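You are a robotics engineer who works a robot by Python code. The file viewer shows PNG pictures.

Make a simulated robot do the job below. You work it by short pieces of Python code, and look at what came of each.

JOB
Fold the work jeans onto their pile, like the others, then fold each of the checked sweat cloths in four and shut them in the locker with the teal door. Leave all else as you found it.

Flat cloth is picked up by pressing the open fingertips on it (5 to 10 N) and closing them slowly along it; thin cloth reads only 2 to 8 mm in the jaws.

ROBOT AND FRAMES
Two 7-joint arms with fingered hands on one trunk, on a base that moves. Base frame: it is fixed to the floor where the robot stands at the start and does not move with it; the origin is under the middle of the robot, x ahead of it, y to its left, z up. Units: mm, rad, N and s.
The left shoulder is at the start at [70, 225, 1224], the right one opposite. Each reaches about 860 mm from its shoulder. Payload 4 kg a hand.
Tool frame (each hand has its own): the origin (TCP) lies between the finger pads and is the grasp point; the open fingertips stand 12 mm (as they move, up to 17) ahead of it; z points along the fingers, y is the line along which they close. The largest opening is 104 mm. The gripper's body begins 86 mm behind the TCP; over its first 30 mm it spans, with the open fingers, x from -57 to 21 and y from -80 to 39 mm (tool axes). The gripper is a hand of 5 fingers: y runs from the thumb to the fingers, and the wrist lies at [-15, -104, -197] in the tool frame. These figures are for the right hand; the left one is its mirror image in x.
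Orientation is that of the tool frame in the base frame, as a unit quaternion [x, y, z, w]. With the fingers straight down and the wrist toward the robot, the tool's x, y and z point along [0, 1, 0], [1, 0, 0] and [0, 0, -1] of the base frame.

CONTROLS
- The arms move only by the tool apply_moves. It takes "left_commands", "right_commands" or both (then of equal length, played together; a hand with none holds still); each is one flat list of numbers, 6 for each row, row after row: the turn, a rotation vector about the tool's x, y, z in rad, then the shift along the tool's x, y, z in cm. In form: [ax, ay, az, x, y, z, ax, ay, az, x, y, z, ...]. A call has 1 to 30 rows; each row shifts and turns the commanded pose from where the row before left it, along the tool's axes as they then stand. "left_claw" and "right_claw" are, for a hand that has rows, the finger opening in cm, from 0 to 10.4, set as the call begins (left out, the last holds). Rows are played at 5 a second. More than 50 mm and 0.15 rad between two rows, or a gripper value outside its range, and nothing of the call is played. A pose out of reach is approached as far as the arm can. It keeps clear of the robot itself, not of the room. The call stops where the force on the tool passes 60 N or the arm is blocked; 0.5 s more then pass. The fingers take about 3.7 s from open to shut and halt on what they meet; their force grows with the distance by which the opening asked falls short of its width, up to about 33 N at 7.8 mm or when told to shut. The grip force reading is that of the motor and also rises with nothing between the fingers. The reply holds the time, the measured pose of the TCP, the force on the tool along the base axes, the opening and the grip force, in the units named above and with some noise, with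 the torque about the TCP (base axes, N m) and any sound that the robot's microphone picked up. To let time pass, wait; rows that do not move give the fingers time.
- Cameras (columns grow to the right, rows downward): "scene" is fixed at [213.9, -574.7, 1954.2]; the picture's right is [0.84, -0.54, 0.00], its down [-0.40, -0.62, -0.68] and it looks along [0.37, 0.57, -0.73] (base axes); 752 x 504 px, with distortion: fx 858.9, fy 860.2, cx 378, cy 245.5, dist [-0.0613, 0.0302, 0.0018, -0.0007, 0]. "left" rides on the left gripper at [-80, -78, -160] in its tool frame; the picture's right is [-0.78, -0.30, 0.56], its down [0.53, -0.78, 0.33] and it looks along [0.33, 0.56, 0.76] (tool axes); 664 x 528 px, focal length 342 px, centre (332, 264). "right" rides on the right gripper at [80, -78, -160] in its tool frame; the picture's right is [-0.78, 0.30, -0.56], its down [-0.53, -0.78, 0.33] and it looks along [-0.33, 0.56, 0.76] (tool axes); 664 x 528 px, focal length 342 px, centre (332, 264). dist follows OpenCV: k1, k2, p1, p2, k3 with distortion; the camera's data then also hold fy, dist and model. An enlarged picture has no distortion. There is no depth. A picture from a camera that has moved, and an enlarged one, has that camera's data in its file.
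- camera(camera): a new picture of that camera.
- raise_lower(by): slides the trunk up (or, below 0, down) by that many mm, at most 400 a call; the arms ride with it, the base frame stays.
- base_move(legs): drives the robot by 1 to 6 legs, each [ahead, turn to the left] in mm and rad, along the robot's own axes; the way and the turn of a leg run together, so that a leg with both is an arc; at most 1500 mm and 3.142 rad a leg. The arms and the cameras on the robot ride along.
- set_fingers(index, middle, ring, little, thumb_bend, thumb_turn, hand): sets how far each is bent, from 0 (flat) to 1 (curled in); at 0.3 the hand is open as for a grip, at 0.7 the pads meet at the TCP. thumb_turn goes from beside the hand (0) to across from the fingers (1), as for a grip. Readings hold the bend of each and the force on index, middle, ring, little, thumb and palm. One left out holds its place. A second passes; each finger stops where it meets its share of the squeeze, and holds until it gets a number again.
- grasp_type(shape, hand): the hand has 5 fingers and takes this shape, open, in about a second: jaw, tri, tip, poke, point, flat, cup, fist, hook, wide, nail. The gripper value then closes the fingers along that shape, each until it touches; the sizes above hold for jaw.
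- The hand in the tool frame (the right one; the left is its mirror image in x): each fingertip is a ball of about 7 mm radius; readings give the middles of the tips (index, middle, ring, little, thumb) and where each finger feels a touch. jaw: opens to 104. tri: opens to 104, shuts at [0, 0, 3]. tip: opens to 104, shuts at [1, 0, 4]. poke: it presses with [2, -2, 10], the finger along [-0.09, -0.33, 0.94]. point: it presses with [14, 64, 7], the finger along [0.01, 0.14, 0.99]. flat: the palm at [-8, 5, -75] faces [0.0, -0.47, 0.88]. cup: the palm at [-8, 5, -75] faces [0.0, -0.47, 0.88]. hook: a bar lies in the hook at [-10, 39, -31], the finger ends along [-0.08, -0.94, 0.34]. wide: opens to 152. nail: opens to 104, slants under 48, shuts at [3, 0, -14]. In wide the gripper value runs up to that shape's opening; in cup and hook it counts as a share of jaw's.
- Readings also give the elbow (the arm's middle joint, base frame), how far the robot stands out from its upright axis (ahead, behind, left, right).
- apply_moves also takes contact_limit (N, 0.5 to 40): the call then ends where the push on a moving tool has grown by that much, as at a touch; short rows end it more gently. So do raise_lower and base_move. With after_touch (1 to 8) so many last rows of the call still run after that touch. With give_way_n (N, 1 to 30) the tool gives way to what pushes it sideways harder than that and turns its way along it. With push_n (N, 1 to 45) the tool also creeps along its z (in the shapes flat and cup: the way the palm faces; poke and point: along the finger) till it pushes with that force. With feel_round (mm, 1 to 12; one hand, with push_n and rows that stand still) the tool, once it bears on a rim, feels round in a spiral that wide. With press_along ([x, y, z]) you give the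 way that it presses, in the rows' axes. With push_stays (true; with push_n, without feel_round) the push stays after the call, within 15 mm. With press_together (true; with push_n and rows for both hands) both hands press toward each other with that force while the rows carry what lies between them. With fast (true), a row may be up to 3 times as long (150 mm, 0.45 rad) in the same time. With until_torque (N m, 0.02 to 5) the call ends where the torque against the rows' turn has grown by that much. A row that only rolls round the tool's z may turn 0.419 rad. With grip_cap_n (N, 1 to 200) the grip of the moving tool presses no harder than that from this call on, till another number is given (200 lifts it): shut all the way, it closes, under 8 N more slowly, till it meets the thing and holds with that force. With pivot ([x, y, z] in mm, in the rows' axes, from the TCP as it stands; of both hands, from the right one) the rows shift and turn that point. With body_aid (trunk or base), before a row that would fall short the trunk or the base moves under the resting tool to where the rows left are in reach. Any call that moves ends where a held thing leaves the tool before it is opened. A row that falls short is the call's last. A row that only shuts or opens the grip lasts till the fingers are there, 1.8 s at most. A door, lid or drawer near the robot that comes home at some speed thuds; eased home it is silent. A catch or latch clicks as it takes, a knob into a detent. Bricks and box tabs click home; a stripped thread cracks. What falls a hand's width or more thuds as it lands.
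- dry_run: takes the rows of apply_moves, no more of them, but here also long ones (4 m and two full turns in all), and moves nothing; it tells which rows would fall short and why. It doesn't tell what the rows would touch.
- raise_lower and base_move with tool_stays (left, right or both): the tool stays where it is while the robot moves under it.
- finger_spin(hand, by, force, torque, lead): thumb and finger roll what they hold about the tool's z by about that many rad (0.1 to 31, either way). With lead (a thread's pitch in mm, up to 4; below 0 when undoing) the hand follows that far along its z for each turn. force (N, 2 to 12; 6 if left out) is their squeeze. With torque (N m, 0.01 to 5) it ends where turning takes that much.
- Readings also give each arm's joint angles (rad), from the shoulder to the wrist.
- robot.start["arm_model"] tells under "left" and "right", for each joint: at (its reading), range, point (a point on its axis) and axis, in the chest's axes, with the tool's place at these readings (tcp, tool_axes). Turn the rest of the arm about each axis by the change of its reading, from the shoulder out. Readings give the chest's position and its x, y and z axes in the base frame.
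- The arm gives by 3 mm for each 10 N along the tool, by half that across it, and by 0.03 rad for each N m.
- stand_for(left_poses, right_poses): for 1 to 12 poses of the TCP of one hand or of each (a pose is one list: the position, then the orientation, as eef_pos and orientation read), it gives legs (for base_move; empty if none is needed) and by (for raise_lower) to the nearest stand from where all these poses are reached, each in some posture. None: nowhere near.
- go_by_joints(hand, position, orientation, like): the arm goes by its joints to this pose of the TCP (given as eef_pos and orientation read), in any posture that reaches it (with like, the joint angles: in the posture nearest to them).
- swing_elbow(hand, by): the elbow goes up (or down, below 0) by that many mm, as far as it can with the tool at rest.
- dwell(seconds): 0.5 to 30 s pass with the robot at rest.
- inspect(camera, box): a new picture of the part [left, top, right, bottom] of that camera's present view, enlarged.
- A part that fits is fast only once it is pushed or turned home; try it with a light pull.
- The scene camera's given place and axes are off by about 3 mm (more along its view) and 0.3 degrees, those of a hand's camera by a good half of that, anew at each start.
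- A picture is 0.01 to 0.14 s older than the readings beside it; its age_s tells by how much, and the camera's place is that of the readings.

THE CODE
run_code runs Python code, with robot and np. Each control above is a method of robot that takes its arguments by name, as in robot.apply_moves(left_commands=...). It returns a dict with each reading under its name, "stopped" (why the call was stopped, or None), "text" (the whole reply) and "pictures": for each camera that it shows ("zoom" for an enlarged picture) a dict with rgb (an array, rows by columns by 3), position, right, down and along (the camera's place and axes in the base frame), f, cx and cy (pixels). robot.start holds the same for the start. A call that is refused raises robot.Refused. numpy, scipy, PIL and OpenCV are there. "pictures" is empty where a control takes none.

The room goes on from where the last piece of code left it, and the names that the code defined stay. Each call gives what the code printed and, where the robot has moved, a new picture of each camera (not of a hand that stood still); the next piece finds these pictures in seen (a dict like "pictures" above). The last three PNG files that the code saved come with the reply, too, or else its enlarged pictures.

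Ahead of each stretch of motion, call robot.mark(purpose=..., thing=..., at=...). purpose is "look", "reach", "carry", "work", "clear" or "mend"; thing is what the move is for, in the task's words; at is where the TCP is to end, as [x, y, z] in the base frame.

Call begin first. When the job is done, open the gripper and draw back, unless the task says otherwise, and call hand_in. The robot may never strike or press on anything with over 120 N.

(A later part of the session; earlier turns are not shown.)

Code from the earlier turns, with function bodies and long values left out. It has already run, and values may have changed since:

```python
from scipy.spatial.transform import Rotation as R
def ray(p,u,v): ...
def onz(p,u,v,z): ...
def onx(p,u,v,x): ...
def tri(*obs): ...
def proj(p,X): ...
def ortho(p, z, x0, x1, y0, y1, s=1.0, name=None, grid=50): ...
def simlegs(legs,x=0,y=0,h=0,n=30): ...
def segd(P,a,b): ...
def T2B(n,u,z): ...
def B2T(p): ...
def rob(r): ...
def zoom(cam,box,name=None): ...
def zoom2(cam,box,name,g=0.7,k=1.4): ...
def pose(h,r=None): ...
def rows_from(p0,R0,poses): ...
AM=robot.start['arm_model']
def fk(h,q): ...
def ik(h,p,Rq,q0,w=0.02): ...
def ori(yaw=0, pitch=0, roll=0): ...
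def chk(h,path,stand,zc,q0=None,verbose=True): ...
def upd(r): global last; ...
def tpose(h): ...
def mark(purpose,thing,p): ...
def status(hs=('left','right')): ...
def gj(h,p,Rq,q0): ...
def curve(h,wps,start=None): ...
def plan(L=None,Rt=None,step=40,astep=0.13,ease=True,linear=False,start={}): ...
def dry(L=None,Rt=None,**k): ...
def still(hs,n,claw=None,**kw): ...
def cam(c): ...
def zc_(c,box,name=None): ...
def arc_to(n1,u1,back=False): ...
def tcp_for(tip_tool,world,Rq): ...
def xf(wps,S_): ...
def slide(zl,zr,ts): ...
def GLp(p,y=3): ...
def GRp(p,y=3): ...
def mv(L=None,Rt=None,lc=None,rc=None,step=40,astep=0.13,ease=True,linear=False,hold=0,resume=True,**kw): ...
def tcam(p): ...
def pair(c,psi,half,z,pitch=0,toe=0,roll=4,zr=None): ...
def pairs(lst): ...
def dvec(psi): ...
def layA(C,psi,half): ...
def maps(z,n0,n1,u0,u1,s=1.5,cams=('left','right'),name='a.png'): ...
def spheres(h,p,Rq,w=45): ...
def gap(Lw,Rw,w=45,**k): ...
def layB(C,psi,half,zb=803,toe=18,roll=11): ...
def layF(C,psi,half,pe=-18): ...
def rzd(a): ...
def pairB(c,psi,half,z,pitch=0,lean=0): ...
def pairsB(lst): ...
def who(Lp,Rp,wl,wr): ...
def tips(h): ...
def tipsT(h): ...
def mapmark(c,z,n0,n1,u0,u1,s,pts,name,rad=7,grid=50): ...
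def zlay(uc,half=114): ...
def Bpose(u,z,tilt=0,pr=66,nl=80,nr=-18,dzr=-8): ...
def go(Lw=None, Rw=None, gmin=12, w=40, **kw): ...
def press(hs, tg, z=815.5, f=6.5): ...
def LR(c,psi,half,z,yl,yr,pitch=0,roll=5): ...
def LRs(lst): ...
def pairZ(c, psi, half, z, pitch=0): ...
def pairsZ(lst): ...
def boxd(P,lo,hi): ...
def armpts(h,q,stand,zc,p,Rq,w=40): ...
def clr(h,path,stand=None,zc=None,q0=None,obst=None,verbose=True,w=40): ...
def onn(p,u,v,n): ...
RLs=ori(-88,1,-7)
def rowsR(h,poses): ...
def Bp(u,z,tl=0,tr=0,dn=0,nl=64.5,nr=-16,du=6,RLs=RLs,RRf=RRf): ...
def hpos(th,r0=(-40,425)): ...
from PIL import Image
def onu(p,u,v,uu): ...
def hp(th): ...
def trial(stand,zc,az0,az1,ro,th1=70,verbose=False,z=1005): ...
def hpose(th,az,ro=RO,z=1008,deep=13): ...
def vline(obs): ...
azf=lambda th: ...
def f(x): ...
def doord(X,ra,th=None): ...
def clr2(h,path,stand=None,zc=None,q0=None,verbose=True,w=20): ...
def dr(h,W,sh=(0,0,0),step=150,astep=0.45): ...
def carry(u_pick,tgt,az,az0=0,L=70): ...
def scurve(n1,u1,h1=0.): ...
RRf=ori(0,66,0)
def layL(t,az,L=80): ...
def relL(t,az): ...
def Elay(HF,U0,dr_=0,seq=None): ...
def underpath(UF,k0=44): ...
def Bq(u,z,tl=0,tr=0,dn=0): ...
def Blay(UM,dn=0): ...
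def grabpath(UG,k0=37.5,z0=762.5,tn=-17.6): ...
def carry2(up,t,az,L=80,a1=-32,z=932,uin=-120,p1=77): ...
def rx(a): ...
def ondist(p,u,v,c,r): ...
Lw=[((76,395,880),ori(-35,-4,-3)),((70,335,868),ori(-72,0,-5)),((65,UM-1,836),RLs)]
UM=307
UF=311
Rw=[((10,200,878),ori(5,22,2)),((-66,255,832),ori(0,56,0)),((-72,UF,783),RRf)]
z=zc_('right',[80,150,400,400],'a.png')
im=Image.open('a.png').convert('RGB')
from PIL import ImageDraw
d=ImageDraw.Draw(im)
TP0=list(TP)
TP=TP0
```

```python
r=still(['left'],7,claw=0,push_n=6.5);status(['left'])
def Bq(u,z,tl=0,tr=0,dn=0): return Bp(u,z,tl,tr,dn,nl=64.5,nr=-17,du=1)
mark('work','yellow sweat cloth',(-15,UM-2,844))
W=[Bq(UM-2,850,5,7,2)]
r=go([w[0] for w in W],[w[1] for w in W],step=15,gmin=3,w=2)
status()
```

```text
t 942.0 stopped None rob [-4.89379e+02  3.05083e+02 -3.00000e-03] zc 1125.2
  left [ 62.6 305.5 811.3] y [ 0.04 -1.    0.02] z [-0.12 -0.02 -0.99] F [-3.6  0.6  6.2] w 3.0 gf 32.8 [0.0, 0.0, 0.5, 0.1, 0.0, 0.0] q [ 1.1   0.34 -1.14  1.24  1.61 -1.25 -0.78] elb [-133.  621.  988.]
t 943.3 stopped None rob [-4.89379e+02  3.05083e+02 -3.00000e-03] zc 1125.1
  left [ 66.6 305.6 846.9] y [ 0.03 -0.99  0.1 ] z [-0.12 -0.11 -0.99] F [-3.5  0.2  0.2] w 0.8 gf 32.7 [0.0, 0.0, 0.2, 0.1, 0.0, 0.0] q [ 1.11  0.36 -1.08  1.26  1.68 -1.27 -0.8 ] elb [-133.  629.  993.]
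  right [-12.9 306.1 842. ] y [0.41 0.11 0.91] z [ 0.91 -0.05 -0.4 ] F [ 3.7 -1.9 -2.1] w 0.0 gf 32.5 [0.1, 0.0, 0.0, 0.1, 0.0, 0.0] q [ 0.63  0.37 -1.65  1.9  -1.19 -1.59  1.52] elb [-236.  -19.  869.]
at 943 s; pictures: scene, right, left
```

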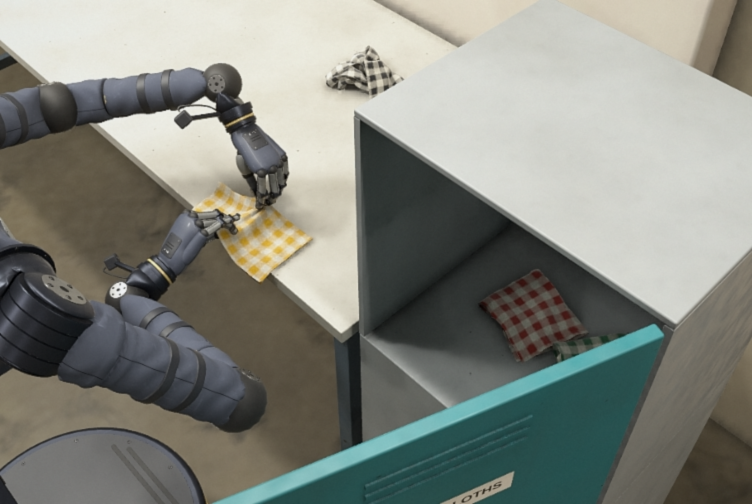

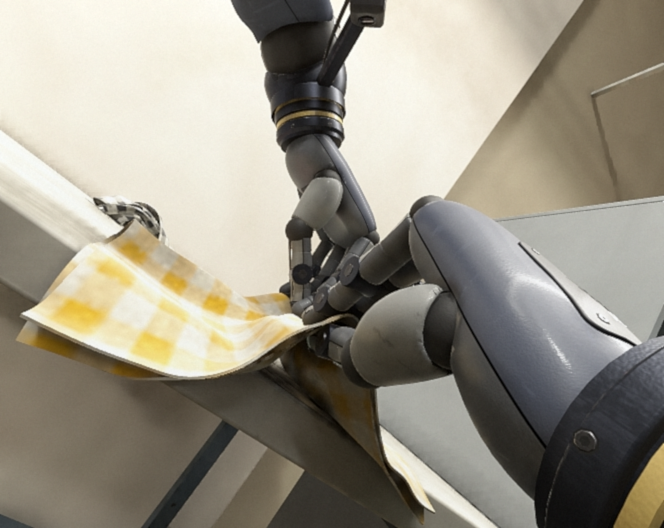

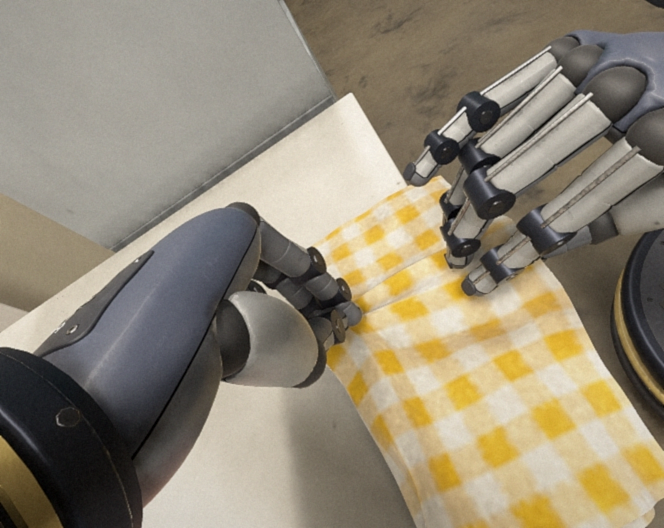

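```python
def Bq(u,z,tl=0,tr=0,dn=0): return Bp(u,z,tl,tr,dn,nl=61,nr=-17,du=1)
mark('work','yellow sweat cloth',(-9,UM-47,958))
W=[Bq(UM-20,910,18,25,6),Bq(UM-47,964,28,38,8)]
r=go([w[0] for w in W],[w[1] for w in W],step=17,gmin=3,w=2)
status()
z=zc_('scene',[170,130,350,310],'a.png')
```

```text
t 945.6 stopped None rob [-4.89379e+02  3.05083e+02 -3.00000e-03] zc 1124.7
  left [ 69.4 260.4 963.7] y [ 0.04 -0.88  0.48] z [-0.12 -0.48 -0.87] F [-2.2 -1.1 -0.5] w 0.9 gf 33.2 [0.1, 0.0, 0.0, 0.0, 0.0, 0.1] q [ 1.1   0.34 -0.87  1.31  1.9  -1.19 -0.84] elb [-132.  626.  992.]
  right [ -9.6 261.2 958.8] y [0.41 0.56 0.72] z [ 0.91 -0.25 -0.32] F [ 4.7 -1.3 -2.8] w 0.0 gf 33.1 [0.1, 0.0, 0.0, 0.0, 0.1, 0.0] q [ 0.87  0.52 -1.6   2.3  -0.88 -1.59  0.78] elb [-193.  -66.  934.]
at 946 s; pictures: scene, right, left, a.png
```

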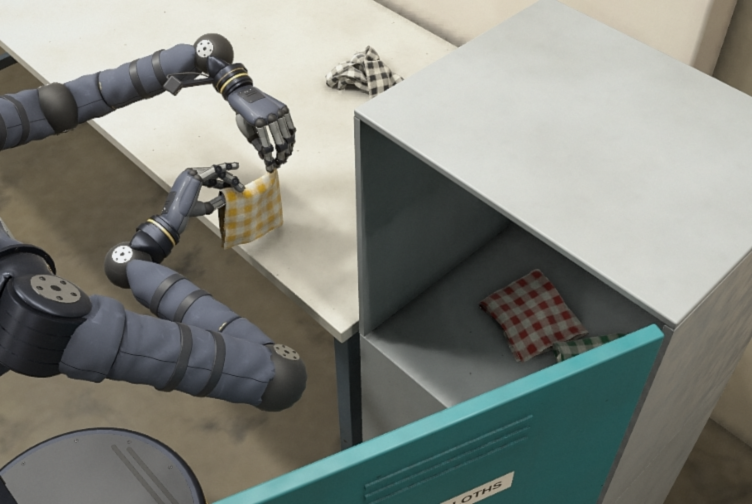

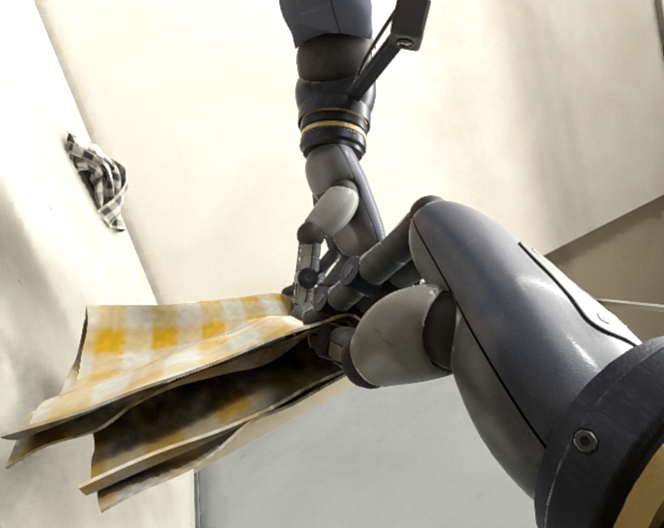

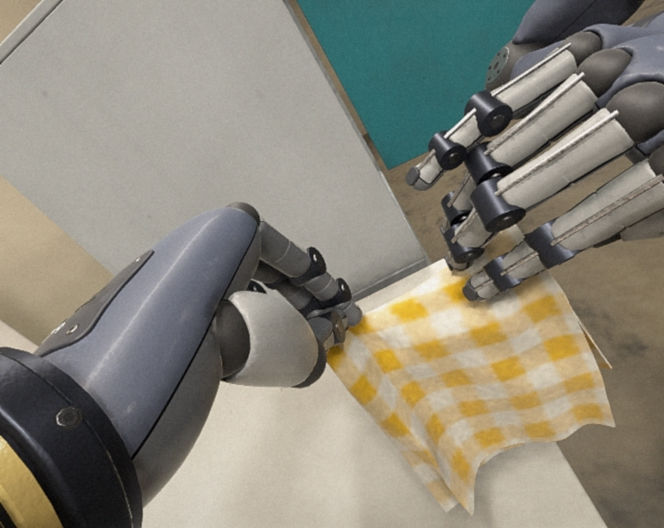

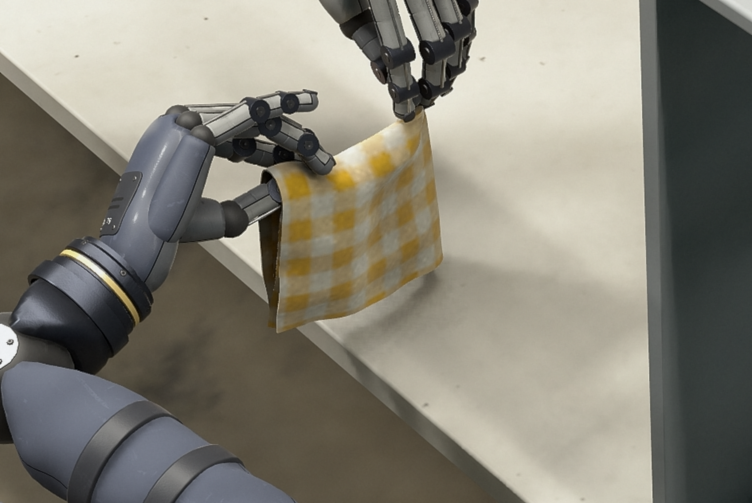

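```python
W=Blay(UM)
mark('work','yellow sweat cloth',tuple(W[-1][1][0]))
r=go([w[0] for w in W],[w[1] for w in W],step=15,gmin=3,w=2)
status()
z=zc_('scene',[140,110,320,290],'a.png')
```

```text
t 949.7 stopped None rob [-4.89379e+02  3.05083e+02 -3.00000e-03] zc 1124.2
  left [ 71.3 419.8 833.1] y [ 0.04 -0.85  0.52] z [-0.12 -0.52 -0.85] F [-3.8 -0.4 -0.5] w 0.9 gf 33.2 [0.0, 0.1, 0.0, 0.0, 0.1, 0.0] q [ 0.85  0.55 -0.75  1.13  2.05 -1.37 -1.31] elb [-194.  692.  944.]
  right [ -7.3 421.5 828.5] y [0.4  0.64 0.65] z [ 0.92 -0.28 -0.29] F [ 4.4 -3.7 -1.3] w 0.0 gf 33.5 [0.1, 0.1, 0.0, 0.1, 0.0, 0.1] q [ 0.72  0.02 -1.74  1.6  -1.02 -1.56  0.88] elb [-204.   94.  875.]
at 950 s; pictures: scene, right, left, a.png
```

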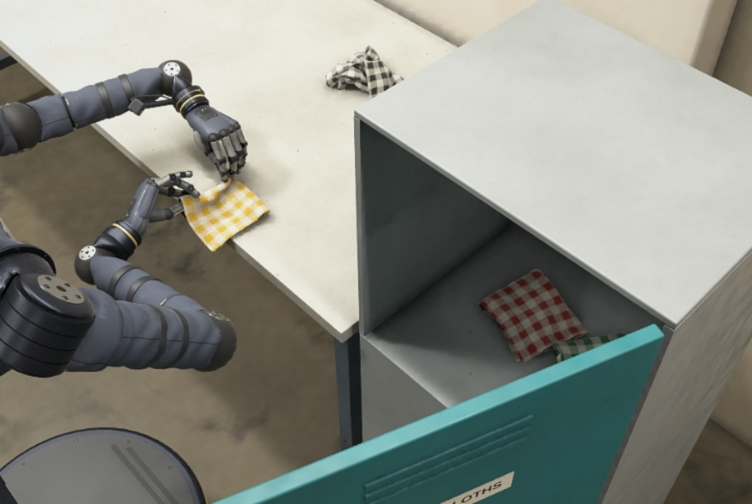

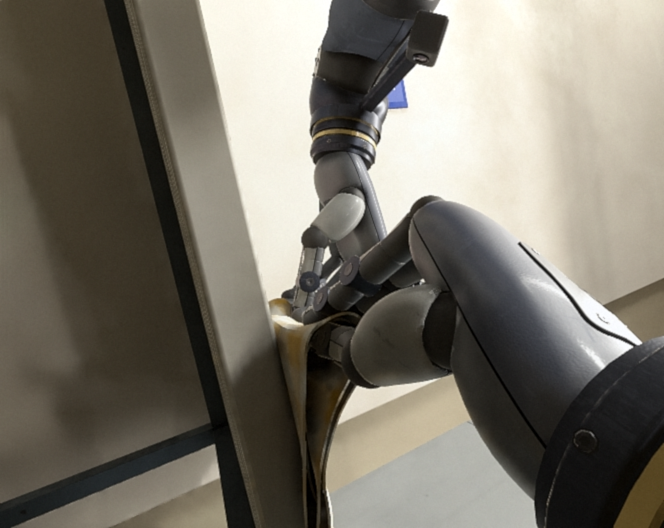

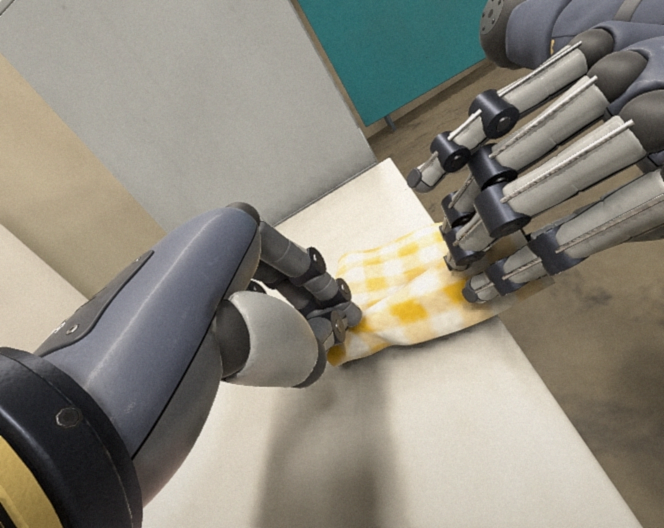

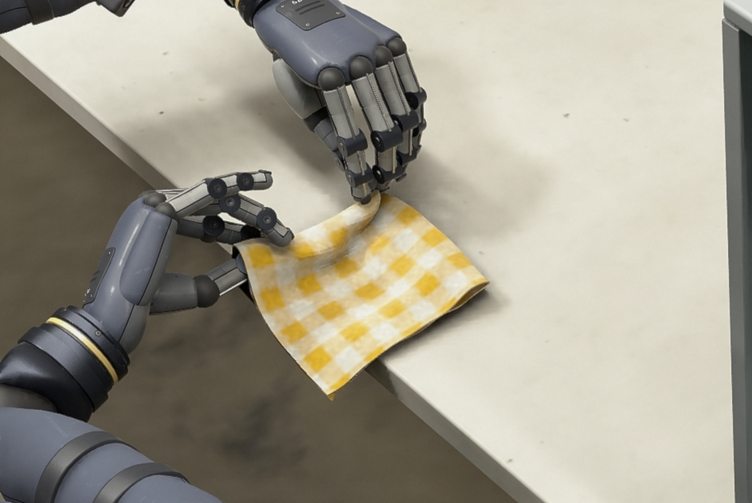

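```python
pR,qR=tpose('right');pL,qL=tpose('left')
mark('clear','yellow sweat cloth',tuple(pR+[-63,0,0]))
r=still(['right'],4,claw=14)
r=mv(None,[(pR+[-25,0,-1],qR),(pR+[-63,0,-2],qR)],step=12)
status()
z=zc_('scene',[140,110,320,290],'a.png')
```

```text
t 953.5 stopped None rob [-4.89379e+02  3.05083e+02 -3.00000e-03] zc 1125.2
  left [ 72.  419.7 833.9] y [ 0.04 -0.86  0.52] z [-0.12 -0.52 -0.85] F [-0.9 -0.3 -1.3] w 0.4 gf 14.8 [0.0, 0.1, 0.1, 0.0, 0.0, 0.0] q [ 0.85  0.55 -0.75  1.13  2.05 -1.37 -1.32] elb [-194.  691.  945.]
  right [-70.7 421.4 826.6] y [0.4  0.64 0.65] z [ 0.92 -0.28 -0.29] F [ 1.7 -1.  -2.3] w 14.2 gf 0.1 [0.0, 0.0, 0.1, 0.0, 0.0, 0.0] q [ 0.61  0.01 -1.78  1.69 -1.14 -1.64  0.8 ] elb [-235.   96.  852.]
at 954 s; pictures: scene, right, a.png
```

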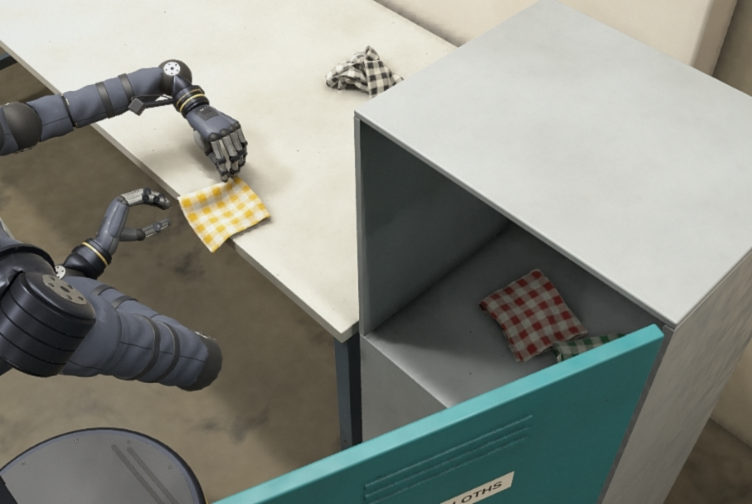

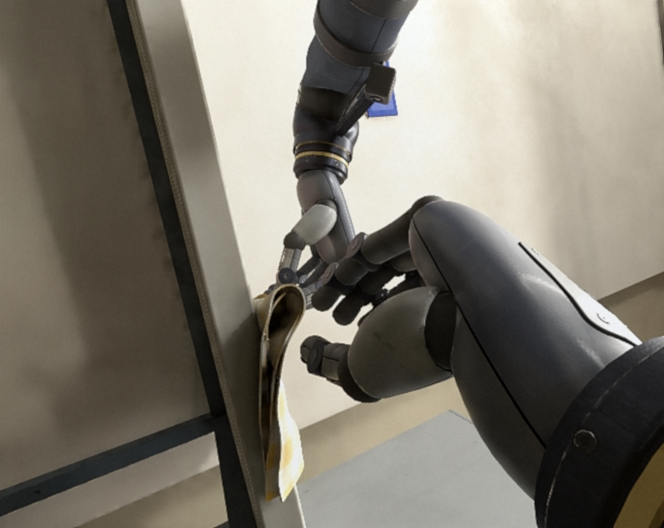

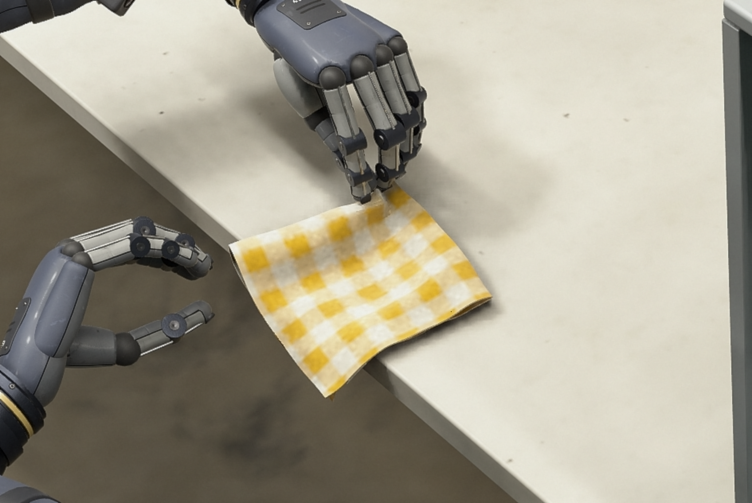

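```python
mark('clear','yellow sweat cloth',(85,470,915))
r=still(['left'],5,claw=22)
r=go([(pL+[1,12,14],qL),((78,452,880),rx(-22)*RLs),((85,470,915),rx(-10)*RLs)],[((-76,415,820),rx(-38)*RRf),((-77,392,802),rx(-18)*RRf),((-74,UM+60,788),RRf)],rc=62,step=18,w=40)
status()
maps(808,-80,130,260,470,s=2.6,cams=('left','scene'))
```

```text
t 957.9 stopped None rob [-4.89379e+02  3.05083e+02 -3.00000e-03] zc 1125.0
  left [ 84.  471.2 915.3] y [ 0.04 -0.98  0.2 ] z [-0.12 -0.2  -0.97] F [-0.3 -1.2 -0.8] w 20.4 gf 0.1 [0.0, 0.0, 0.0, 0.1, 0.0, 0.0] q [ 1.11  0.64 -0.85  1.23  1.87 -1.52 -1.02] elb [-167.  713. 1015.]
  right [-74.3 366.9 788.6] y [ 0.41 -0.    0.91] z [ 0.91 -0.   -0.41] F [ 1.1 -0.7 -1.5] w 62.0 gf 0.1 [0.0, 0.0, 0.0, 0.0, 0.0, 0.0] q [ 0.43  0.16 -1.68  1.66 -1.38 -1.66  1.66] elb [-284.   46.  826.]
at 958 s; pictures: scene, right, left, a.png
```

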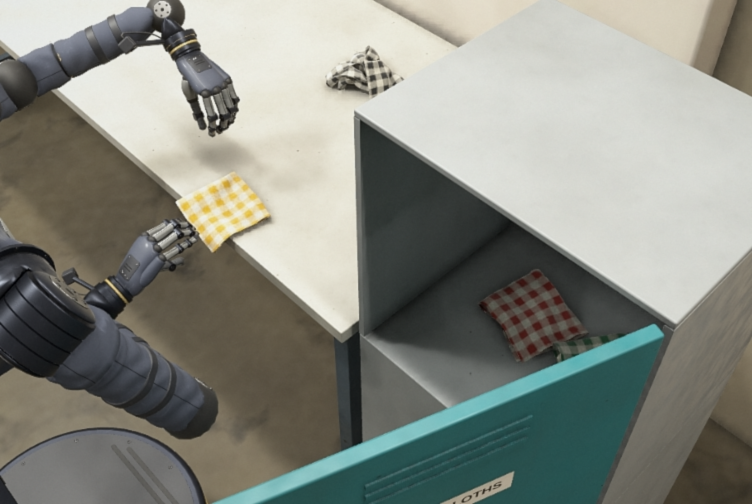

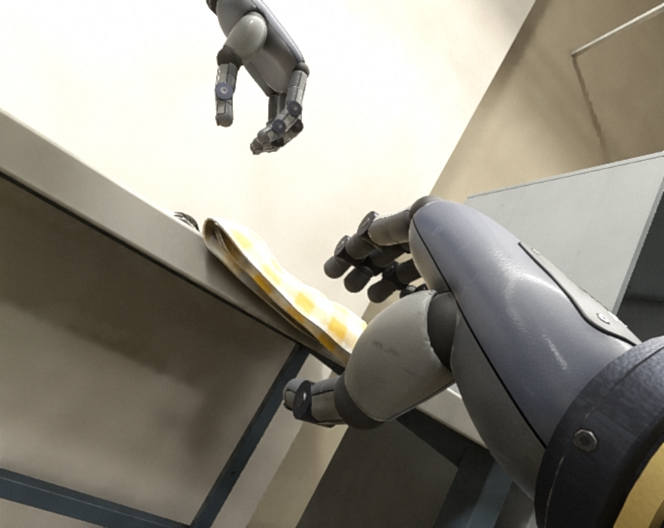

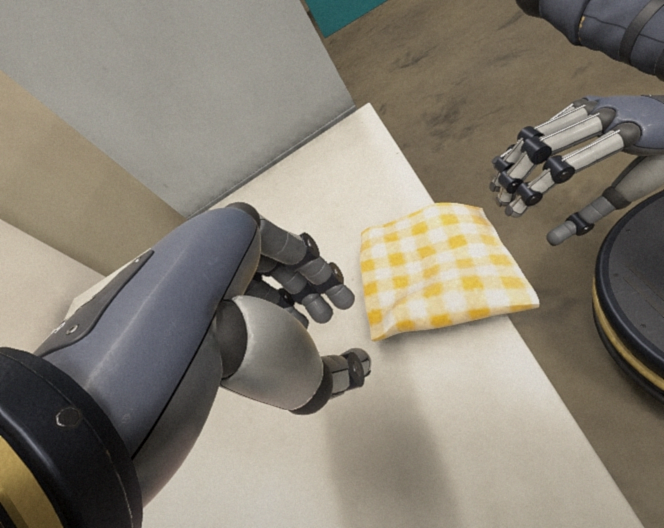

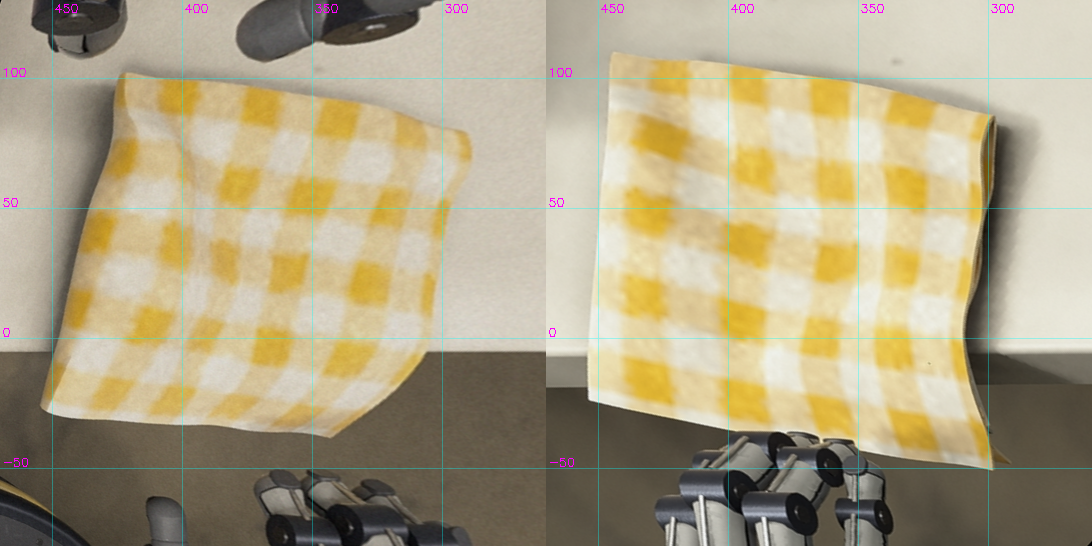

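```python
UG=380
def carry3(up,t,az,L=80,z=925):
    d=np.array([np.cos(np.radians(az)),np.sin(np.radians(az))]);t=np.array(t,float);e=t+L*d
    return [((-12,up,836),ori(0,67,0)),((0,up-5,868),ori(0,70,0)),((0,up-80,915),ori(-4,74,0)),((-45,150,z-5),ori(-18,76,0)),((-88,20,915),ori(-30,76,0)),((-96,-70,915),ori(-32,76,0)),((-48,-142,922),ori(-32,74,0)),((50,-250,930),ori(-28,68,0)),((*e,932),ori(az,62,0))]
def chk(h,W,start=None,q0=None,w=4,stand=None):
    o=plan(W if h=='left' else None,W if h=='right' else None,step=25,start={h:start} if start else {})
    q,out=clr2(h,o[h][1],verbose=False,w=w,q0=q0,stand=stand)
    print('err',out[:,0].max().round(2),'jlim',out[:,1].min().round(2),'wall',out[:,2].min().round(),'floor',out[:,3].min().round(),'door',out[:,4].min().round(),'table',out[:,5].min().round())
    return q,out
for az in (-10,-15,-20):
    for t in ((62,-325),(62,-305)):
        W=carry3(UG,t,az)+layL(t,az)+relL(t,az)
        print(az,t,end=' ');q,out=chk('right',W,start=(np.array([-17,UG,809.]),RRf))
```

```text
-10 (62, -325) err 10.23 jlim 0.03 wall 91.0 floor 9.0 door 14.0 table 3.0
-10 (62, -305) err 4.16 jlim 0.03 wall 88.0 floor 9.0 door 15.0 table 3.0
-15 (62, -325) err 0.09 jlim 0.03 wall 86.0 floor 9.0 door 11.0 table 3.0
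-15 (62, -305) err 0.03 jlim 0.03 wall 89.0 floor 9.0 door 11.0 table 3.0
-20 (62, -325) err 0.03 jlim 0.03 wall 81.0 floor 9.0 door 12.0 table 3.0
-20 (62, -305) err 0.02 jlim 0.03 wall 88.0 floor 9.0 door 12.0 table 3.0
at 958 s; pictures: none, as the robot has not moved
```

```python
az=-20;t=(62,-315)
W=carry3(UG,t,az)+layL(t,az)+relL(t,az)
o=plan(None,W,step=45,start={'right':(np.array([-17,UG,809.]),RRf)})
q,out=clr2('right',o['right'][1],w=4);print(AM['right']['range'])
```

```text
[-13. 380. 831.] 0.0 0.0 [ 0.55  0.13 -1.59  1.66 -1.27 -1.57  1.61] elb [-249.   56.  843.] wall 219 floor 223 door 336 table 10
[  0. 373. 873.] 0.0 0.0 [ 0.6   0.15 -1.56  1.73 -1.27 -1.56  1.56] elb [-235.   49.  853.] wall 203 floor 208 door 335 table 51
[  0. 339. 902.] 0.0 0.0 [ 0.62  0.23 -1.54  1.86 -1.28 -1.59  1.5 ] elb [-231.   23.  860.] wall 194 floor 201 door 326 table 80
[ -0. 297. 915.] 0.0 0.0 [ 0.62  0.34 -1.53  1.95 -1.3  -1.61  1.49] elb [-235.  -12.  867.] wall 195 floor 203 door 298 table 91
[ -8. 253. 918.] 0.0 0.0 [ 0.6   0.43 -1.52  2.02 -1.33 -1.66  1.48] elb [-246.  -40.  871.] wall 206 floor 215 door 268 table 96
[-22. 211. 919.] 0.0 0.0 [ 0.56  0.52 -1.52  2.1  -1.38 -1.72  1.47] elb [-261.  -67.  875.] wall 190 floor 229 door 237 table 98
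[-39. 169. 920.] 0.0 0.0 [ 0.53  0.61 -1.52  2.16 -1.42 -1.78  1.47] elb [-278.  -94.  883.] wall 159 floor 204 door 206 table 102
[-53. 126. 920.] 0.0 0.0 [ 0.49  0.71 -1.51  2.22 -1.45 -1.84  1.49] elb [-295. -121.  894.] wall 133 floor 182 door 175 table 107
[-70.  85. 917.] 0.0 0.0 [ 0.45  0.81 -1.51  2.26 -1.47 -1.9   1.52] elb [-314. -146.  908.] wall 115 floor 162 door 145 table 112
[-84.  42. 915.] 0.0 0.0 [ 0.42  0.91 -1.5   2.29 -1.46 -1.96  1.58] elb [-332. -169.  927.] wall 105 floor 148 door 117 table 118
[-91.  -2. 915.] 0.0 0.0 [ 0.38  1.04 -1.47  2.31 -1.42 -1.98  1.68] elb [-350. -194.  954.] wall 95 floor 142 door 87 table 122
[-95. -47. 915.] 0.0 0.0 [ 0.36  1.18 -1.46  2.31 -1.36 -1.98  1.82] elb [-368. -218.  991.] wall 98 floor 144 door 59 table 133
[-90. -91. 916.] 0.0 0.0 [ 0.37  1.31 -1.44  2.29 -1.26 -1.94  1.98] elb [-381. -234. 1028.] wall 107 floor 141 door 39 table 151
[ -62. -125.  920.] 0.0 0.0 [ 0.41  1.38 -1.39  2.23 -1.13 -1.83  2.09] elb [-385. -241. 1052.] wall 108 floor 126 door 31 table 153
[ -34. -160.  924.] 0.0 0.0 [ 0.46  1.44 -1.35  2.15 -1.04 -1.69  2.18] elb [-390. -245. 1071.] wall 116 floor 115 door 26 table 146
[  -4. -193.  926.] 0.0 0.0 [ 0.5   1.48 -1.31  2.06 -0.96 -1.53  2.27] elb [-393. -247. 1084.] wall 121 floor 109 door 23 table 133
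[  27. -226.  929.] 0.0 0.0 [ 0.55  1.49 -1.27  1.94 -0.92 -1.36  2.33] elb [-392. -248. 1089.] wall 97 floor 106 door 22 table 130
[  58. -258.  930.] 0.0 0.0 [ 0.59  1.48 -1.24  1.8  -0.91 -1.18  2.4 ] elb [-388. -247. 1088.] wall 89 floor 98 door 24 table 141
[  89. -291.  931.] 0.0 0.0 [ 0.64  1.45 -1.21  1.64 -0.95 -0.99  2.48] elb [-380. -245. 1082.] wall 100 floor 96 door 29 table 163
[ 119. -324.  932.] 0.0 0.0 [ 0.7   1.39 -1.19  1.44 -1.04 -0.8   2.59] elb [-366. -242. 1071.] wall 111 floor 96 door 37 table 193
[ 135. -342.  918.] 0.0 0.0 [ 0.74  1.35 -1.19  1.3  -1.16 -0.64  2.73] elb [-355. -238. 1064.] wall 92 floor 88 door 44 table 213
[ 113. -334.  880.] 0.0 0.0 [ 0.7   1.39 -1.22  1.37 -1.06 -0.62  2.67] elb [-365. -241. 1069.] wall 99 floor 60 door 37 table 200
[  90. -325.  851.] 0.0 0.0 [ 0.68  1.44 -1.25  1.45 -0.92 -0.56  2.57] elb [-377. -245. 1081.] wall 107 floor 32 door 30 table 195
[  62. -315.  823.] 0.0 0.0 [ 0.66  1.49 -1.29  1.52 -0.79 -0.51  2.48] elb [-388. -247. 1091.] wall 116 floor 5 door 24 table 191
[  47. -310.  831.] 0.0 0.0 [ 0.7   1.56 -1.27  1.6  -0.45 -0.41  2.17] elb [-401. -250. 1110.] wall 119 floor 14 door 17 table 206
[  26. -302.  835.] 0.0 0.0 [ 0.68  1.62 -1.3   1.68 -0.5  -0.45  2.24] elb [-415. -251. 1125.] wall 127 floor 17 door 12 table 209
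[[-1.15192, 2.96706], [-0.40143, 2.56563], [-2.56563, 2.56563], [0.03491, 2.51327], [-2.86234, 2.86234], [-2.00713, 2.00713], [-3.00197, 3.00197]]
at 958 s; pictures: none, as the robot has not moved
```

```python
YW=-11;Rz=R.from_euler('z',YW,degrees=True);RRy_=Rz*RRf
def grabpath2(UG,yaw,**k):
    Rz=R.from_euler('z',yaw,degrees=True);c=np.array([-17.6,UG,0])
    return [(c+Rz.apply(np.array(p)-c),Rz*q) for p,q in grabpath(UG,**k)]
GP=grabpath2(UG,YW);p0=np.array([-17.6,UG,0])+Rz.apply([11.6,0,798])
W=[((-45,UG+4,794),R.from_euler('z',-8,degrees=True)*RRf),(p0,RRy_)]
chk('right',W+GP[-1:],w=62)
mark('reach','yellow sweat cloth',tuple(GP[-1][0]))
r=go(None,W,step=20,w=62)
status(['right']);print(tipsT('right').round(1))
z=zc_('right',[180,170,420,440],'a.png')
```

```text
err 0.0 jlim 0.29 wall 250.0 floor 252.0 door 337.0 table 9.0
t 959.4 stopped None rob [-4.89379e+02  3.05083e+02 -3.00000e-03] zc 1125.5
  right [ -6.2 377.4 797.5] y [ 0.4  -0.07  0.91] z [ 0.89 -0.18 -0.41] F [-0.4 -1.4 -2.5] w 62.0 gf 0.1 [0.0, 0.0, 0.0, 0.0, 0.0, 0.0] q [ 0.48 -0.   -1.54  1.43 -1.3  -1.68  1.65] elb [-267.  101.  834.]
[[ 13.5 378.9 830.2]
 [ 10.5 363.  830.3]
 [  4.4 347.6 831.7]
 [ -9.3 335.4 836.9]
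 [-19.3 380.1 761.4]]
at 959 s; pictures: scene, right, a.png
```

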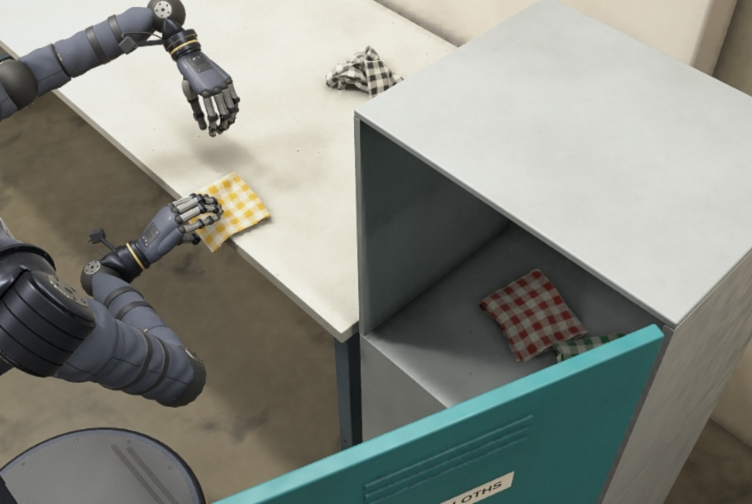

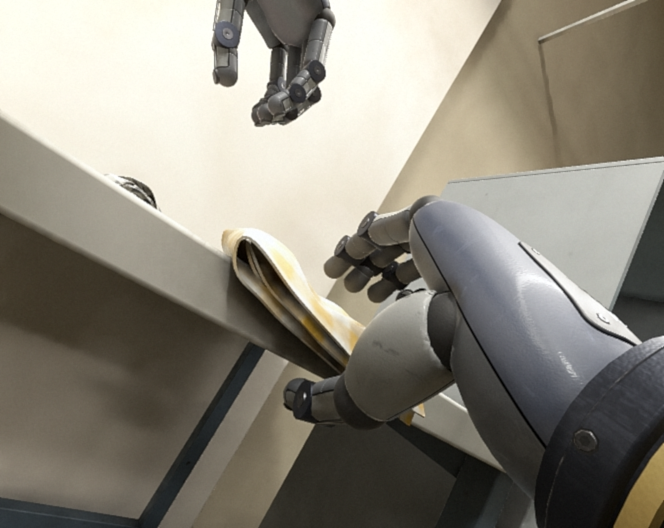

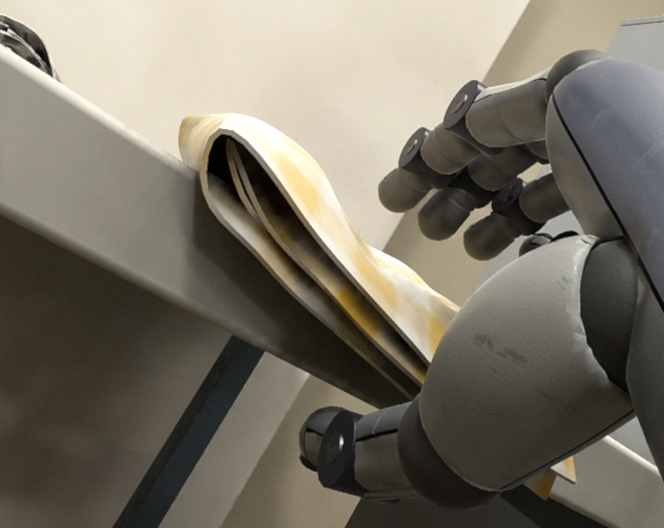

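```python
r=upd(robot.apply_moves(right_commands=rowsR('right',GP),right_claw=0))
status(['right'])
mark('carry','yellow sweat cloth',(0,UG-80,915))
r=go(None,[((-12,UG,836),ori(YW,67,0)),((0,UG-5,868),ori(YW,70,0)),((0,UG-80,915),ori(YW,74,0))],step=22,w=4)
status(['right'])
z=zc_('scene',[150,110,330,290],'a.png')
```

```text
t 962.7 stopped None rob [-4.89379e+02  3.05083e+02 -3.00000e-03] zc 1125.5
  right [-17.4 380.9 811.5] y [ 0.4  -0.08  0.92] z [ 0.9  -0.17 -0.4 ] F [  0.2   5.2 -13.7] w 0.0 gf 32.9 [0.0, 0.0, 0.0, 0.1, 0.0, 0.0] q [ 0.48 -0.   -1.54  1.48 -1.32 -1.7   1.61] elb [-269.  101.  833.]
t 964.9 stopped None rob [-4.89379e+02  3.05083e+02 -3.00000e-03] zc 1124.9
  right [-2.000e-01  2.987e+02  9.142e+02] y [ 0.27 -0.05  0.96] z [ 0.94 -0.18 -0.28] F [ 0.6 -0.1 -1.2] w 0.0 gf 33.3 [0.1, 0.0, 0.1, 0.0, 0.0, 0.0] q [ 0.6   0.26 -1.5   1.89 -1.34 -1.69  1.43] elb [-236.   15.  858.]
at 965 s; pictures: scene, right, a.png
```

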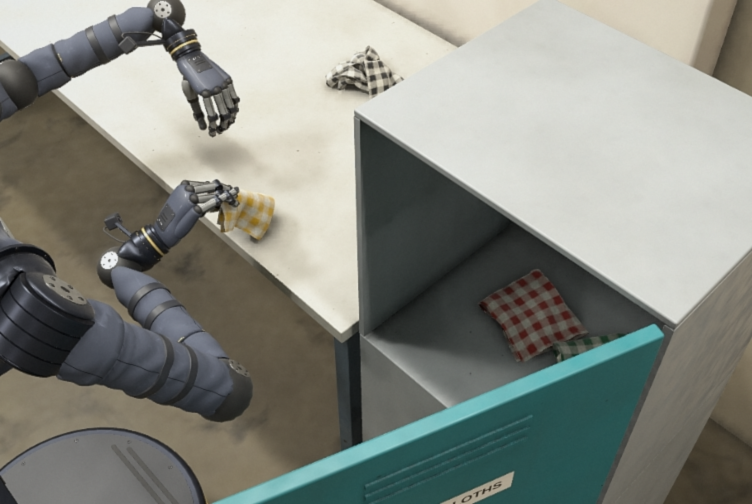

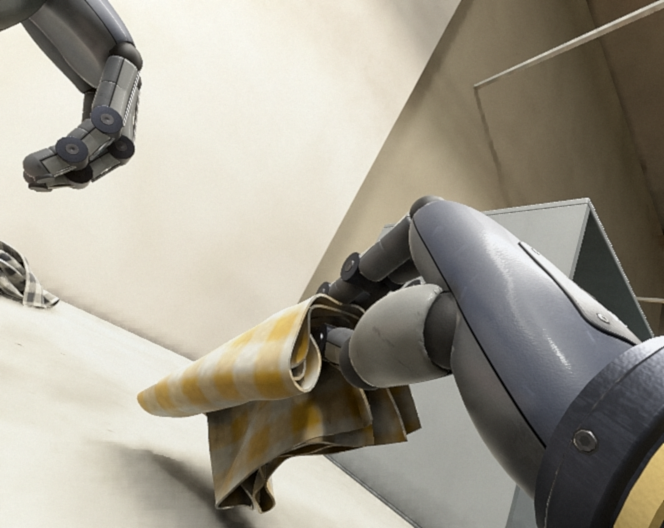

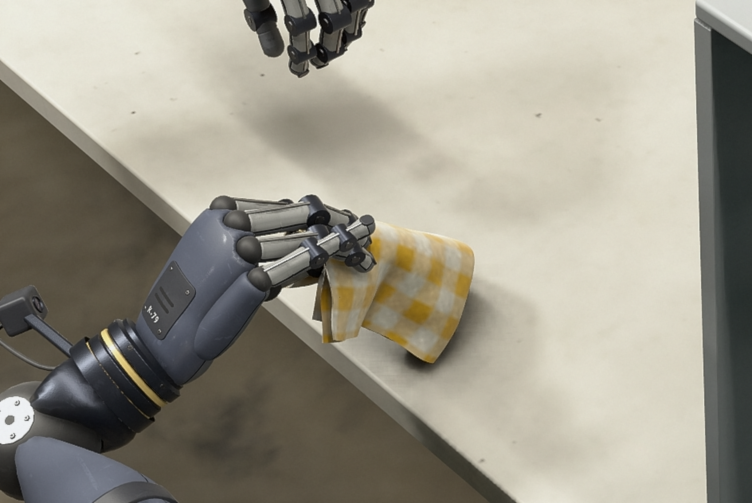

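```python
pr=cam('right');p,q=tpose('right')
for a,b in (((432,362),(262,510)),((472,250),(138,398)),((326,340),(412,432))):
    X,e=tri((z,*a),(pr,*b));print(X,e,(X-p).round())
W=[((-45,150,928),ori(-18,76,0)),((-88,20,928),ori(-30,76,0)),((-94,-70,928),ori(-32,76,0)),((-48,-142,930),ori(-32,74,0))]
chk('right',W)
```

```text
[ 29.5 260.8 811. ] [0.9, 0.9] [  30.  -38. -103.]
[116.7 327.8 818.2] [6.8, 6.8] [117.  29. -96.]
[-45.5 258.4 887.5] [1.2, 1.2] [-45. -40. -27.]
err 0.0 jlim 0.03 wall 94.0 floor 127.0 door 27.0 table 93.0
at 965 s; pictures: none, as the robot has not moved
```

```python
W=[((-45,150,930),ori(-18,76,0)),((-86,20,930),ori(-30,76,0)),((-90,-70,930),ori(-32,76,0)),((-48,-142,932),ori(-32,74,0))]
mark('carry','yellow sweat cloth',(70,-300,823))
r=go(None,W,step=30,w=4)
status(['right'])
q,out=clr2('right',[tpose('right')],w=4)
z=zc_('scene',[340,230,680,460],'a.png')
```

```text
t 968.8 stopped None rob [-4.89379e+02  3.05083e+02 -3.00000e-03] zc 1125.1
  right [ -49.7 -141.7  932.1] y [ 0.23 -0.15  0.96] z [ 0.81 -0.51 -0.27] F [ 0.8 -0.3 -2.1] w 0.0 gf 32.7 [0.1, 0.1, 0.0, 0.0, 0.0, 0.1] q [-0.06  1.38 -0.81  2.22 -1.12 -1.69  2.07] elb [-412. -241. 1048.]
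[ -50. -142.  932.] 0.0 0.0 [-0.06  1.38 -0.81  2.22 -1.12 -1.68  2.07] elb [-412. -241. 1047.] wall 112 floor 130 door 22 table 159
at 969 s; pictures: scene, right, a.png
```

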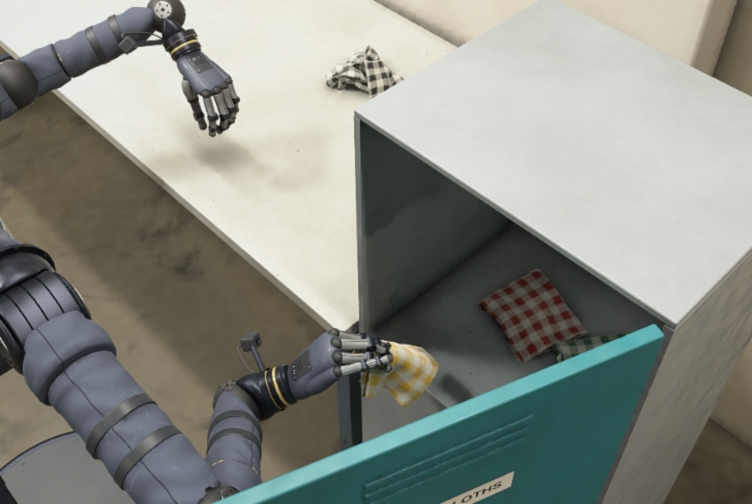

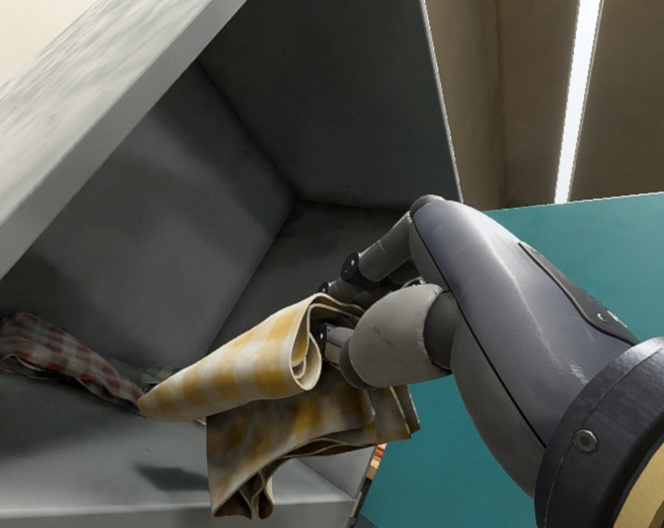

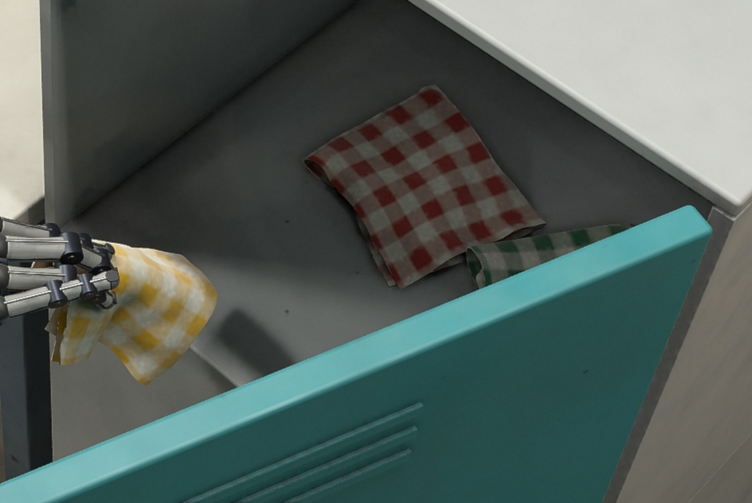

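```python
for nm,a,zz in (('red NL',(306,158),815),('red NR',(398,287),805),('red FL',(434,87),810),('red FR',(545,225),806),('green NL',(468,248),815),('green FL?',(622,225),815)):
    print(nm,onz(z,*a,zz).round())
az=-20;t=np.array([72,-305.]);d=np.array([np.cos(np.radians(az)),np.sin(np.radians(az))]);lf=np.array([-d[1],d[0]])
def lay2(t,az,L=62,S=48,tl=-14):
    d=np.array([np.cos(np.radians(az)),np.sin(np.radians(az))]);lf=np.array([-d[1],d[0]]);t=np.array(t,float)
    out=[]
    for f,s,z_,p,k in ((1,1,930,70,1),(1,0.95,908,68,1),(0.85,0.72,888,64,1),(0.62,0.45,868,58,0.8),(0.36,0.2,848,50,0.5),(0.12,0.05,831,43,0.15),(0,0,823.5,40,0)):
        out.append(((*(t+L*f*d-S*s*lf),z_),R.from_rotvec(np.radians(tl*k)*np.r_[d,0])*ori(az,p,0)))
    return out
LW=lay2(t,az);W=[((40,-250,932),ori(-28,72,0))]+LW
chk('right',W)
o=plan(None,W,step=40);q,out=clr2('right',o['right'][1],w=4)
print(rx(-14).apply([0,-1,0]))
```

```text
red NL [ 207. -116.  815.]
red NR [ 171. -241.  805.]
red FL [ 341. -136.  810.]
red FR [ 296. -282.  806.]
green NL [ 230. -258.  815.]
green FL? [ 331. -326.  815.]
err 0.02 jlim 0.19 wall 68.0 floor 5.0 door 19.0 table 128.0
[ -37. -155.  932.] 0.0 0.0 [-0.05  1.4  -0.79  2.18 -1.09 -1.63  2.12] elb [-410. -243. 1054.] wall 114 floor 124 door 21 table 150
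[ -12. -183.  932.] 0.0 0.0 [-0.02  1.43 -0.77  2.08 -1.04 -1.53  2.2 ] elb [-408. -245. 1065.] wall 121 floor 116 door 20 table 135
[  12. -212.  932.] 0.0 0.0 [ 0.02  1.44 -0.74  1.98 -1.01 -1.41  2.28] elb [-406. -246. 1070.] wall 107 floor 112 door 20 table 128
[  34. -242.  932.] 0.0 0.0 [ 0.05  1.44 -0.72  1.86 -1.01 -1.29  2.36] elb [-403. -246. 1070.] wall 97 floor 102 door 20 table 131
[  55. -273.  932.] 0.0 0.0 [ 0.09  1.43 -0.71  1.73 -1.06 -1.15  2.42] elb [-401. -245. 1068.] wall 103 floor 94 door 22 table 144
[  75. -305.  932.] 0.0 0.0 [ 0.15  1.4  -0.71  1.58 -1.15 -1.01  2.5 ] elb [-396. -243. 1061.] wall 122 floor 90 door 25 table 166
[  93. -338.  931.] 0.0 0.0 [ 0.23  1.36 -0.71  1.41 -1.3  -0.87  2.61] elb [-388. -240. 1049.] wall 100 floor 88 door 31 table 194
[ 112. -369.  930.] 0.0 0.0 [ 0.36  1.3  -0.76  1.2  -1.55 -0.74  2.78] elb [-372. -235. 1037.] wall 69 floor 83 door 41 table 227
[ 114. -367.  902.] 0.0 0.0 [ 0.37  1.27 -0.78  1.17 -1.57 -0.7   2.78] elb [-368. -232. 1028.] wall 72 floor 66 door 46 table 219
[ 105. -346.  877.] 0.0 0.0 [ 0.31  1.31 -0.78  1.29 -1.36 -0.66  2.61] elb [-377. -235. 1035.] wall 91 floor 49 door 39 table 195
[  96. -331.  859.] 0.0 0.0 [ 0.29  1.35 -0.79  1.39 -1.15 -0.62  2.49] elb [-383. -239. 1046.] wall 105 floor 40 door 34 table 181
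[  87. -319.  844.] 0.0 0.0 [ 0.29  1.38 -0.81  1.46 -0.96 -0.58  2.4 ] elb [-387. -242. 1056.] wall 115 floor 25 door 30 table 176
[  78. -310.  831.] 0.0 0.0 [ 0.29  1.42 -0.83  1.51 -0.81 -0.53  2.36] elb [-390. -244. 1066.] wall 123 floor 12 door 27 table 177
[  72. -305.  824.] 0.0 0.0 [ 0.29  1.43 -0.84  1.52 -0.74 -0.5   2.34] elb [-391. -245. 1071.] wall 126 floor 5 door 25 table 179
[ 0.         -0.97029573  0.2419219 ]
at 969 s; pictures: none, as the robot has not moved
```

```python
r=go(None,W[:4],step=26,w=4)
status(['right'])
z=zc_('right',[60,230,460,528],'a.png')
```

```text
t 972.5 stopped None rob [-4.89379e+02  3.05083e+02 -3.00000e-03] zc 1125.1
  right [ 109.7 -354.8  887.5] y [0.49 0.06 0.87] z [ 0.81 -0.4  -0.42] F [ 1.5 -1.6 -1.2] w 0.0 gf 33.1 [0.1, 0.1, 0.0, 0.0, 0.0, 0.1] q [ 0.29  1.28 -0.7   1.23 -1.5  -0.67  2.69] elb [-375. -232. 1026.]
at 973 s; pictures: scene, right, a.png
```

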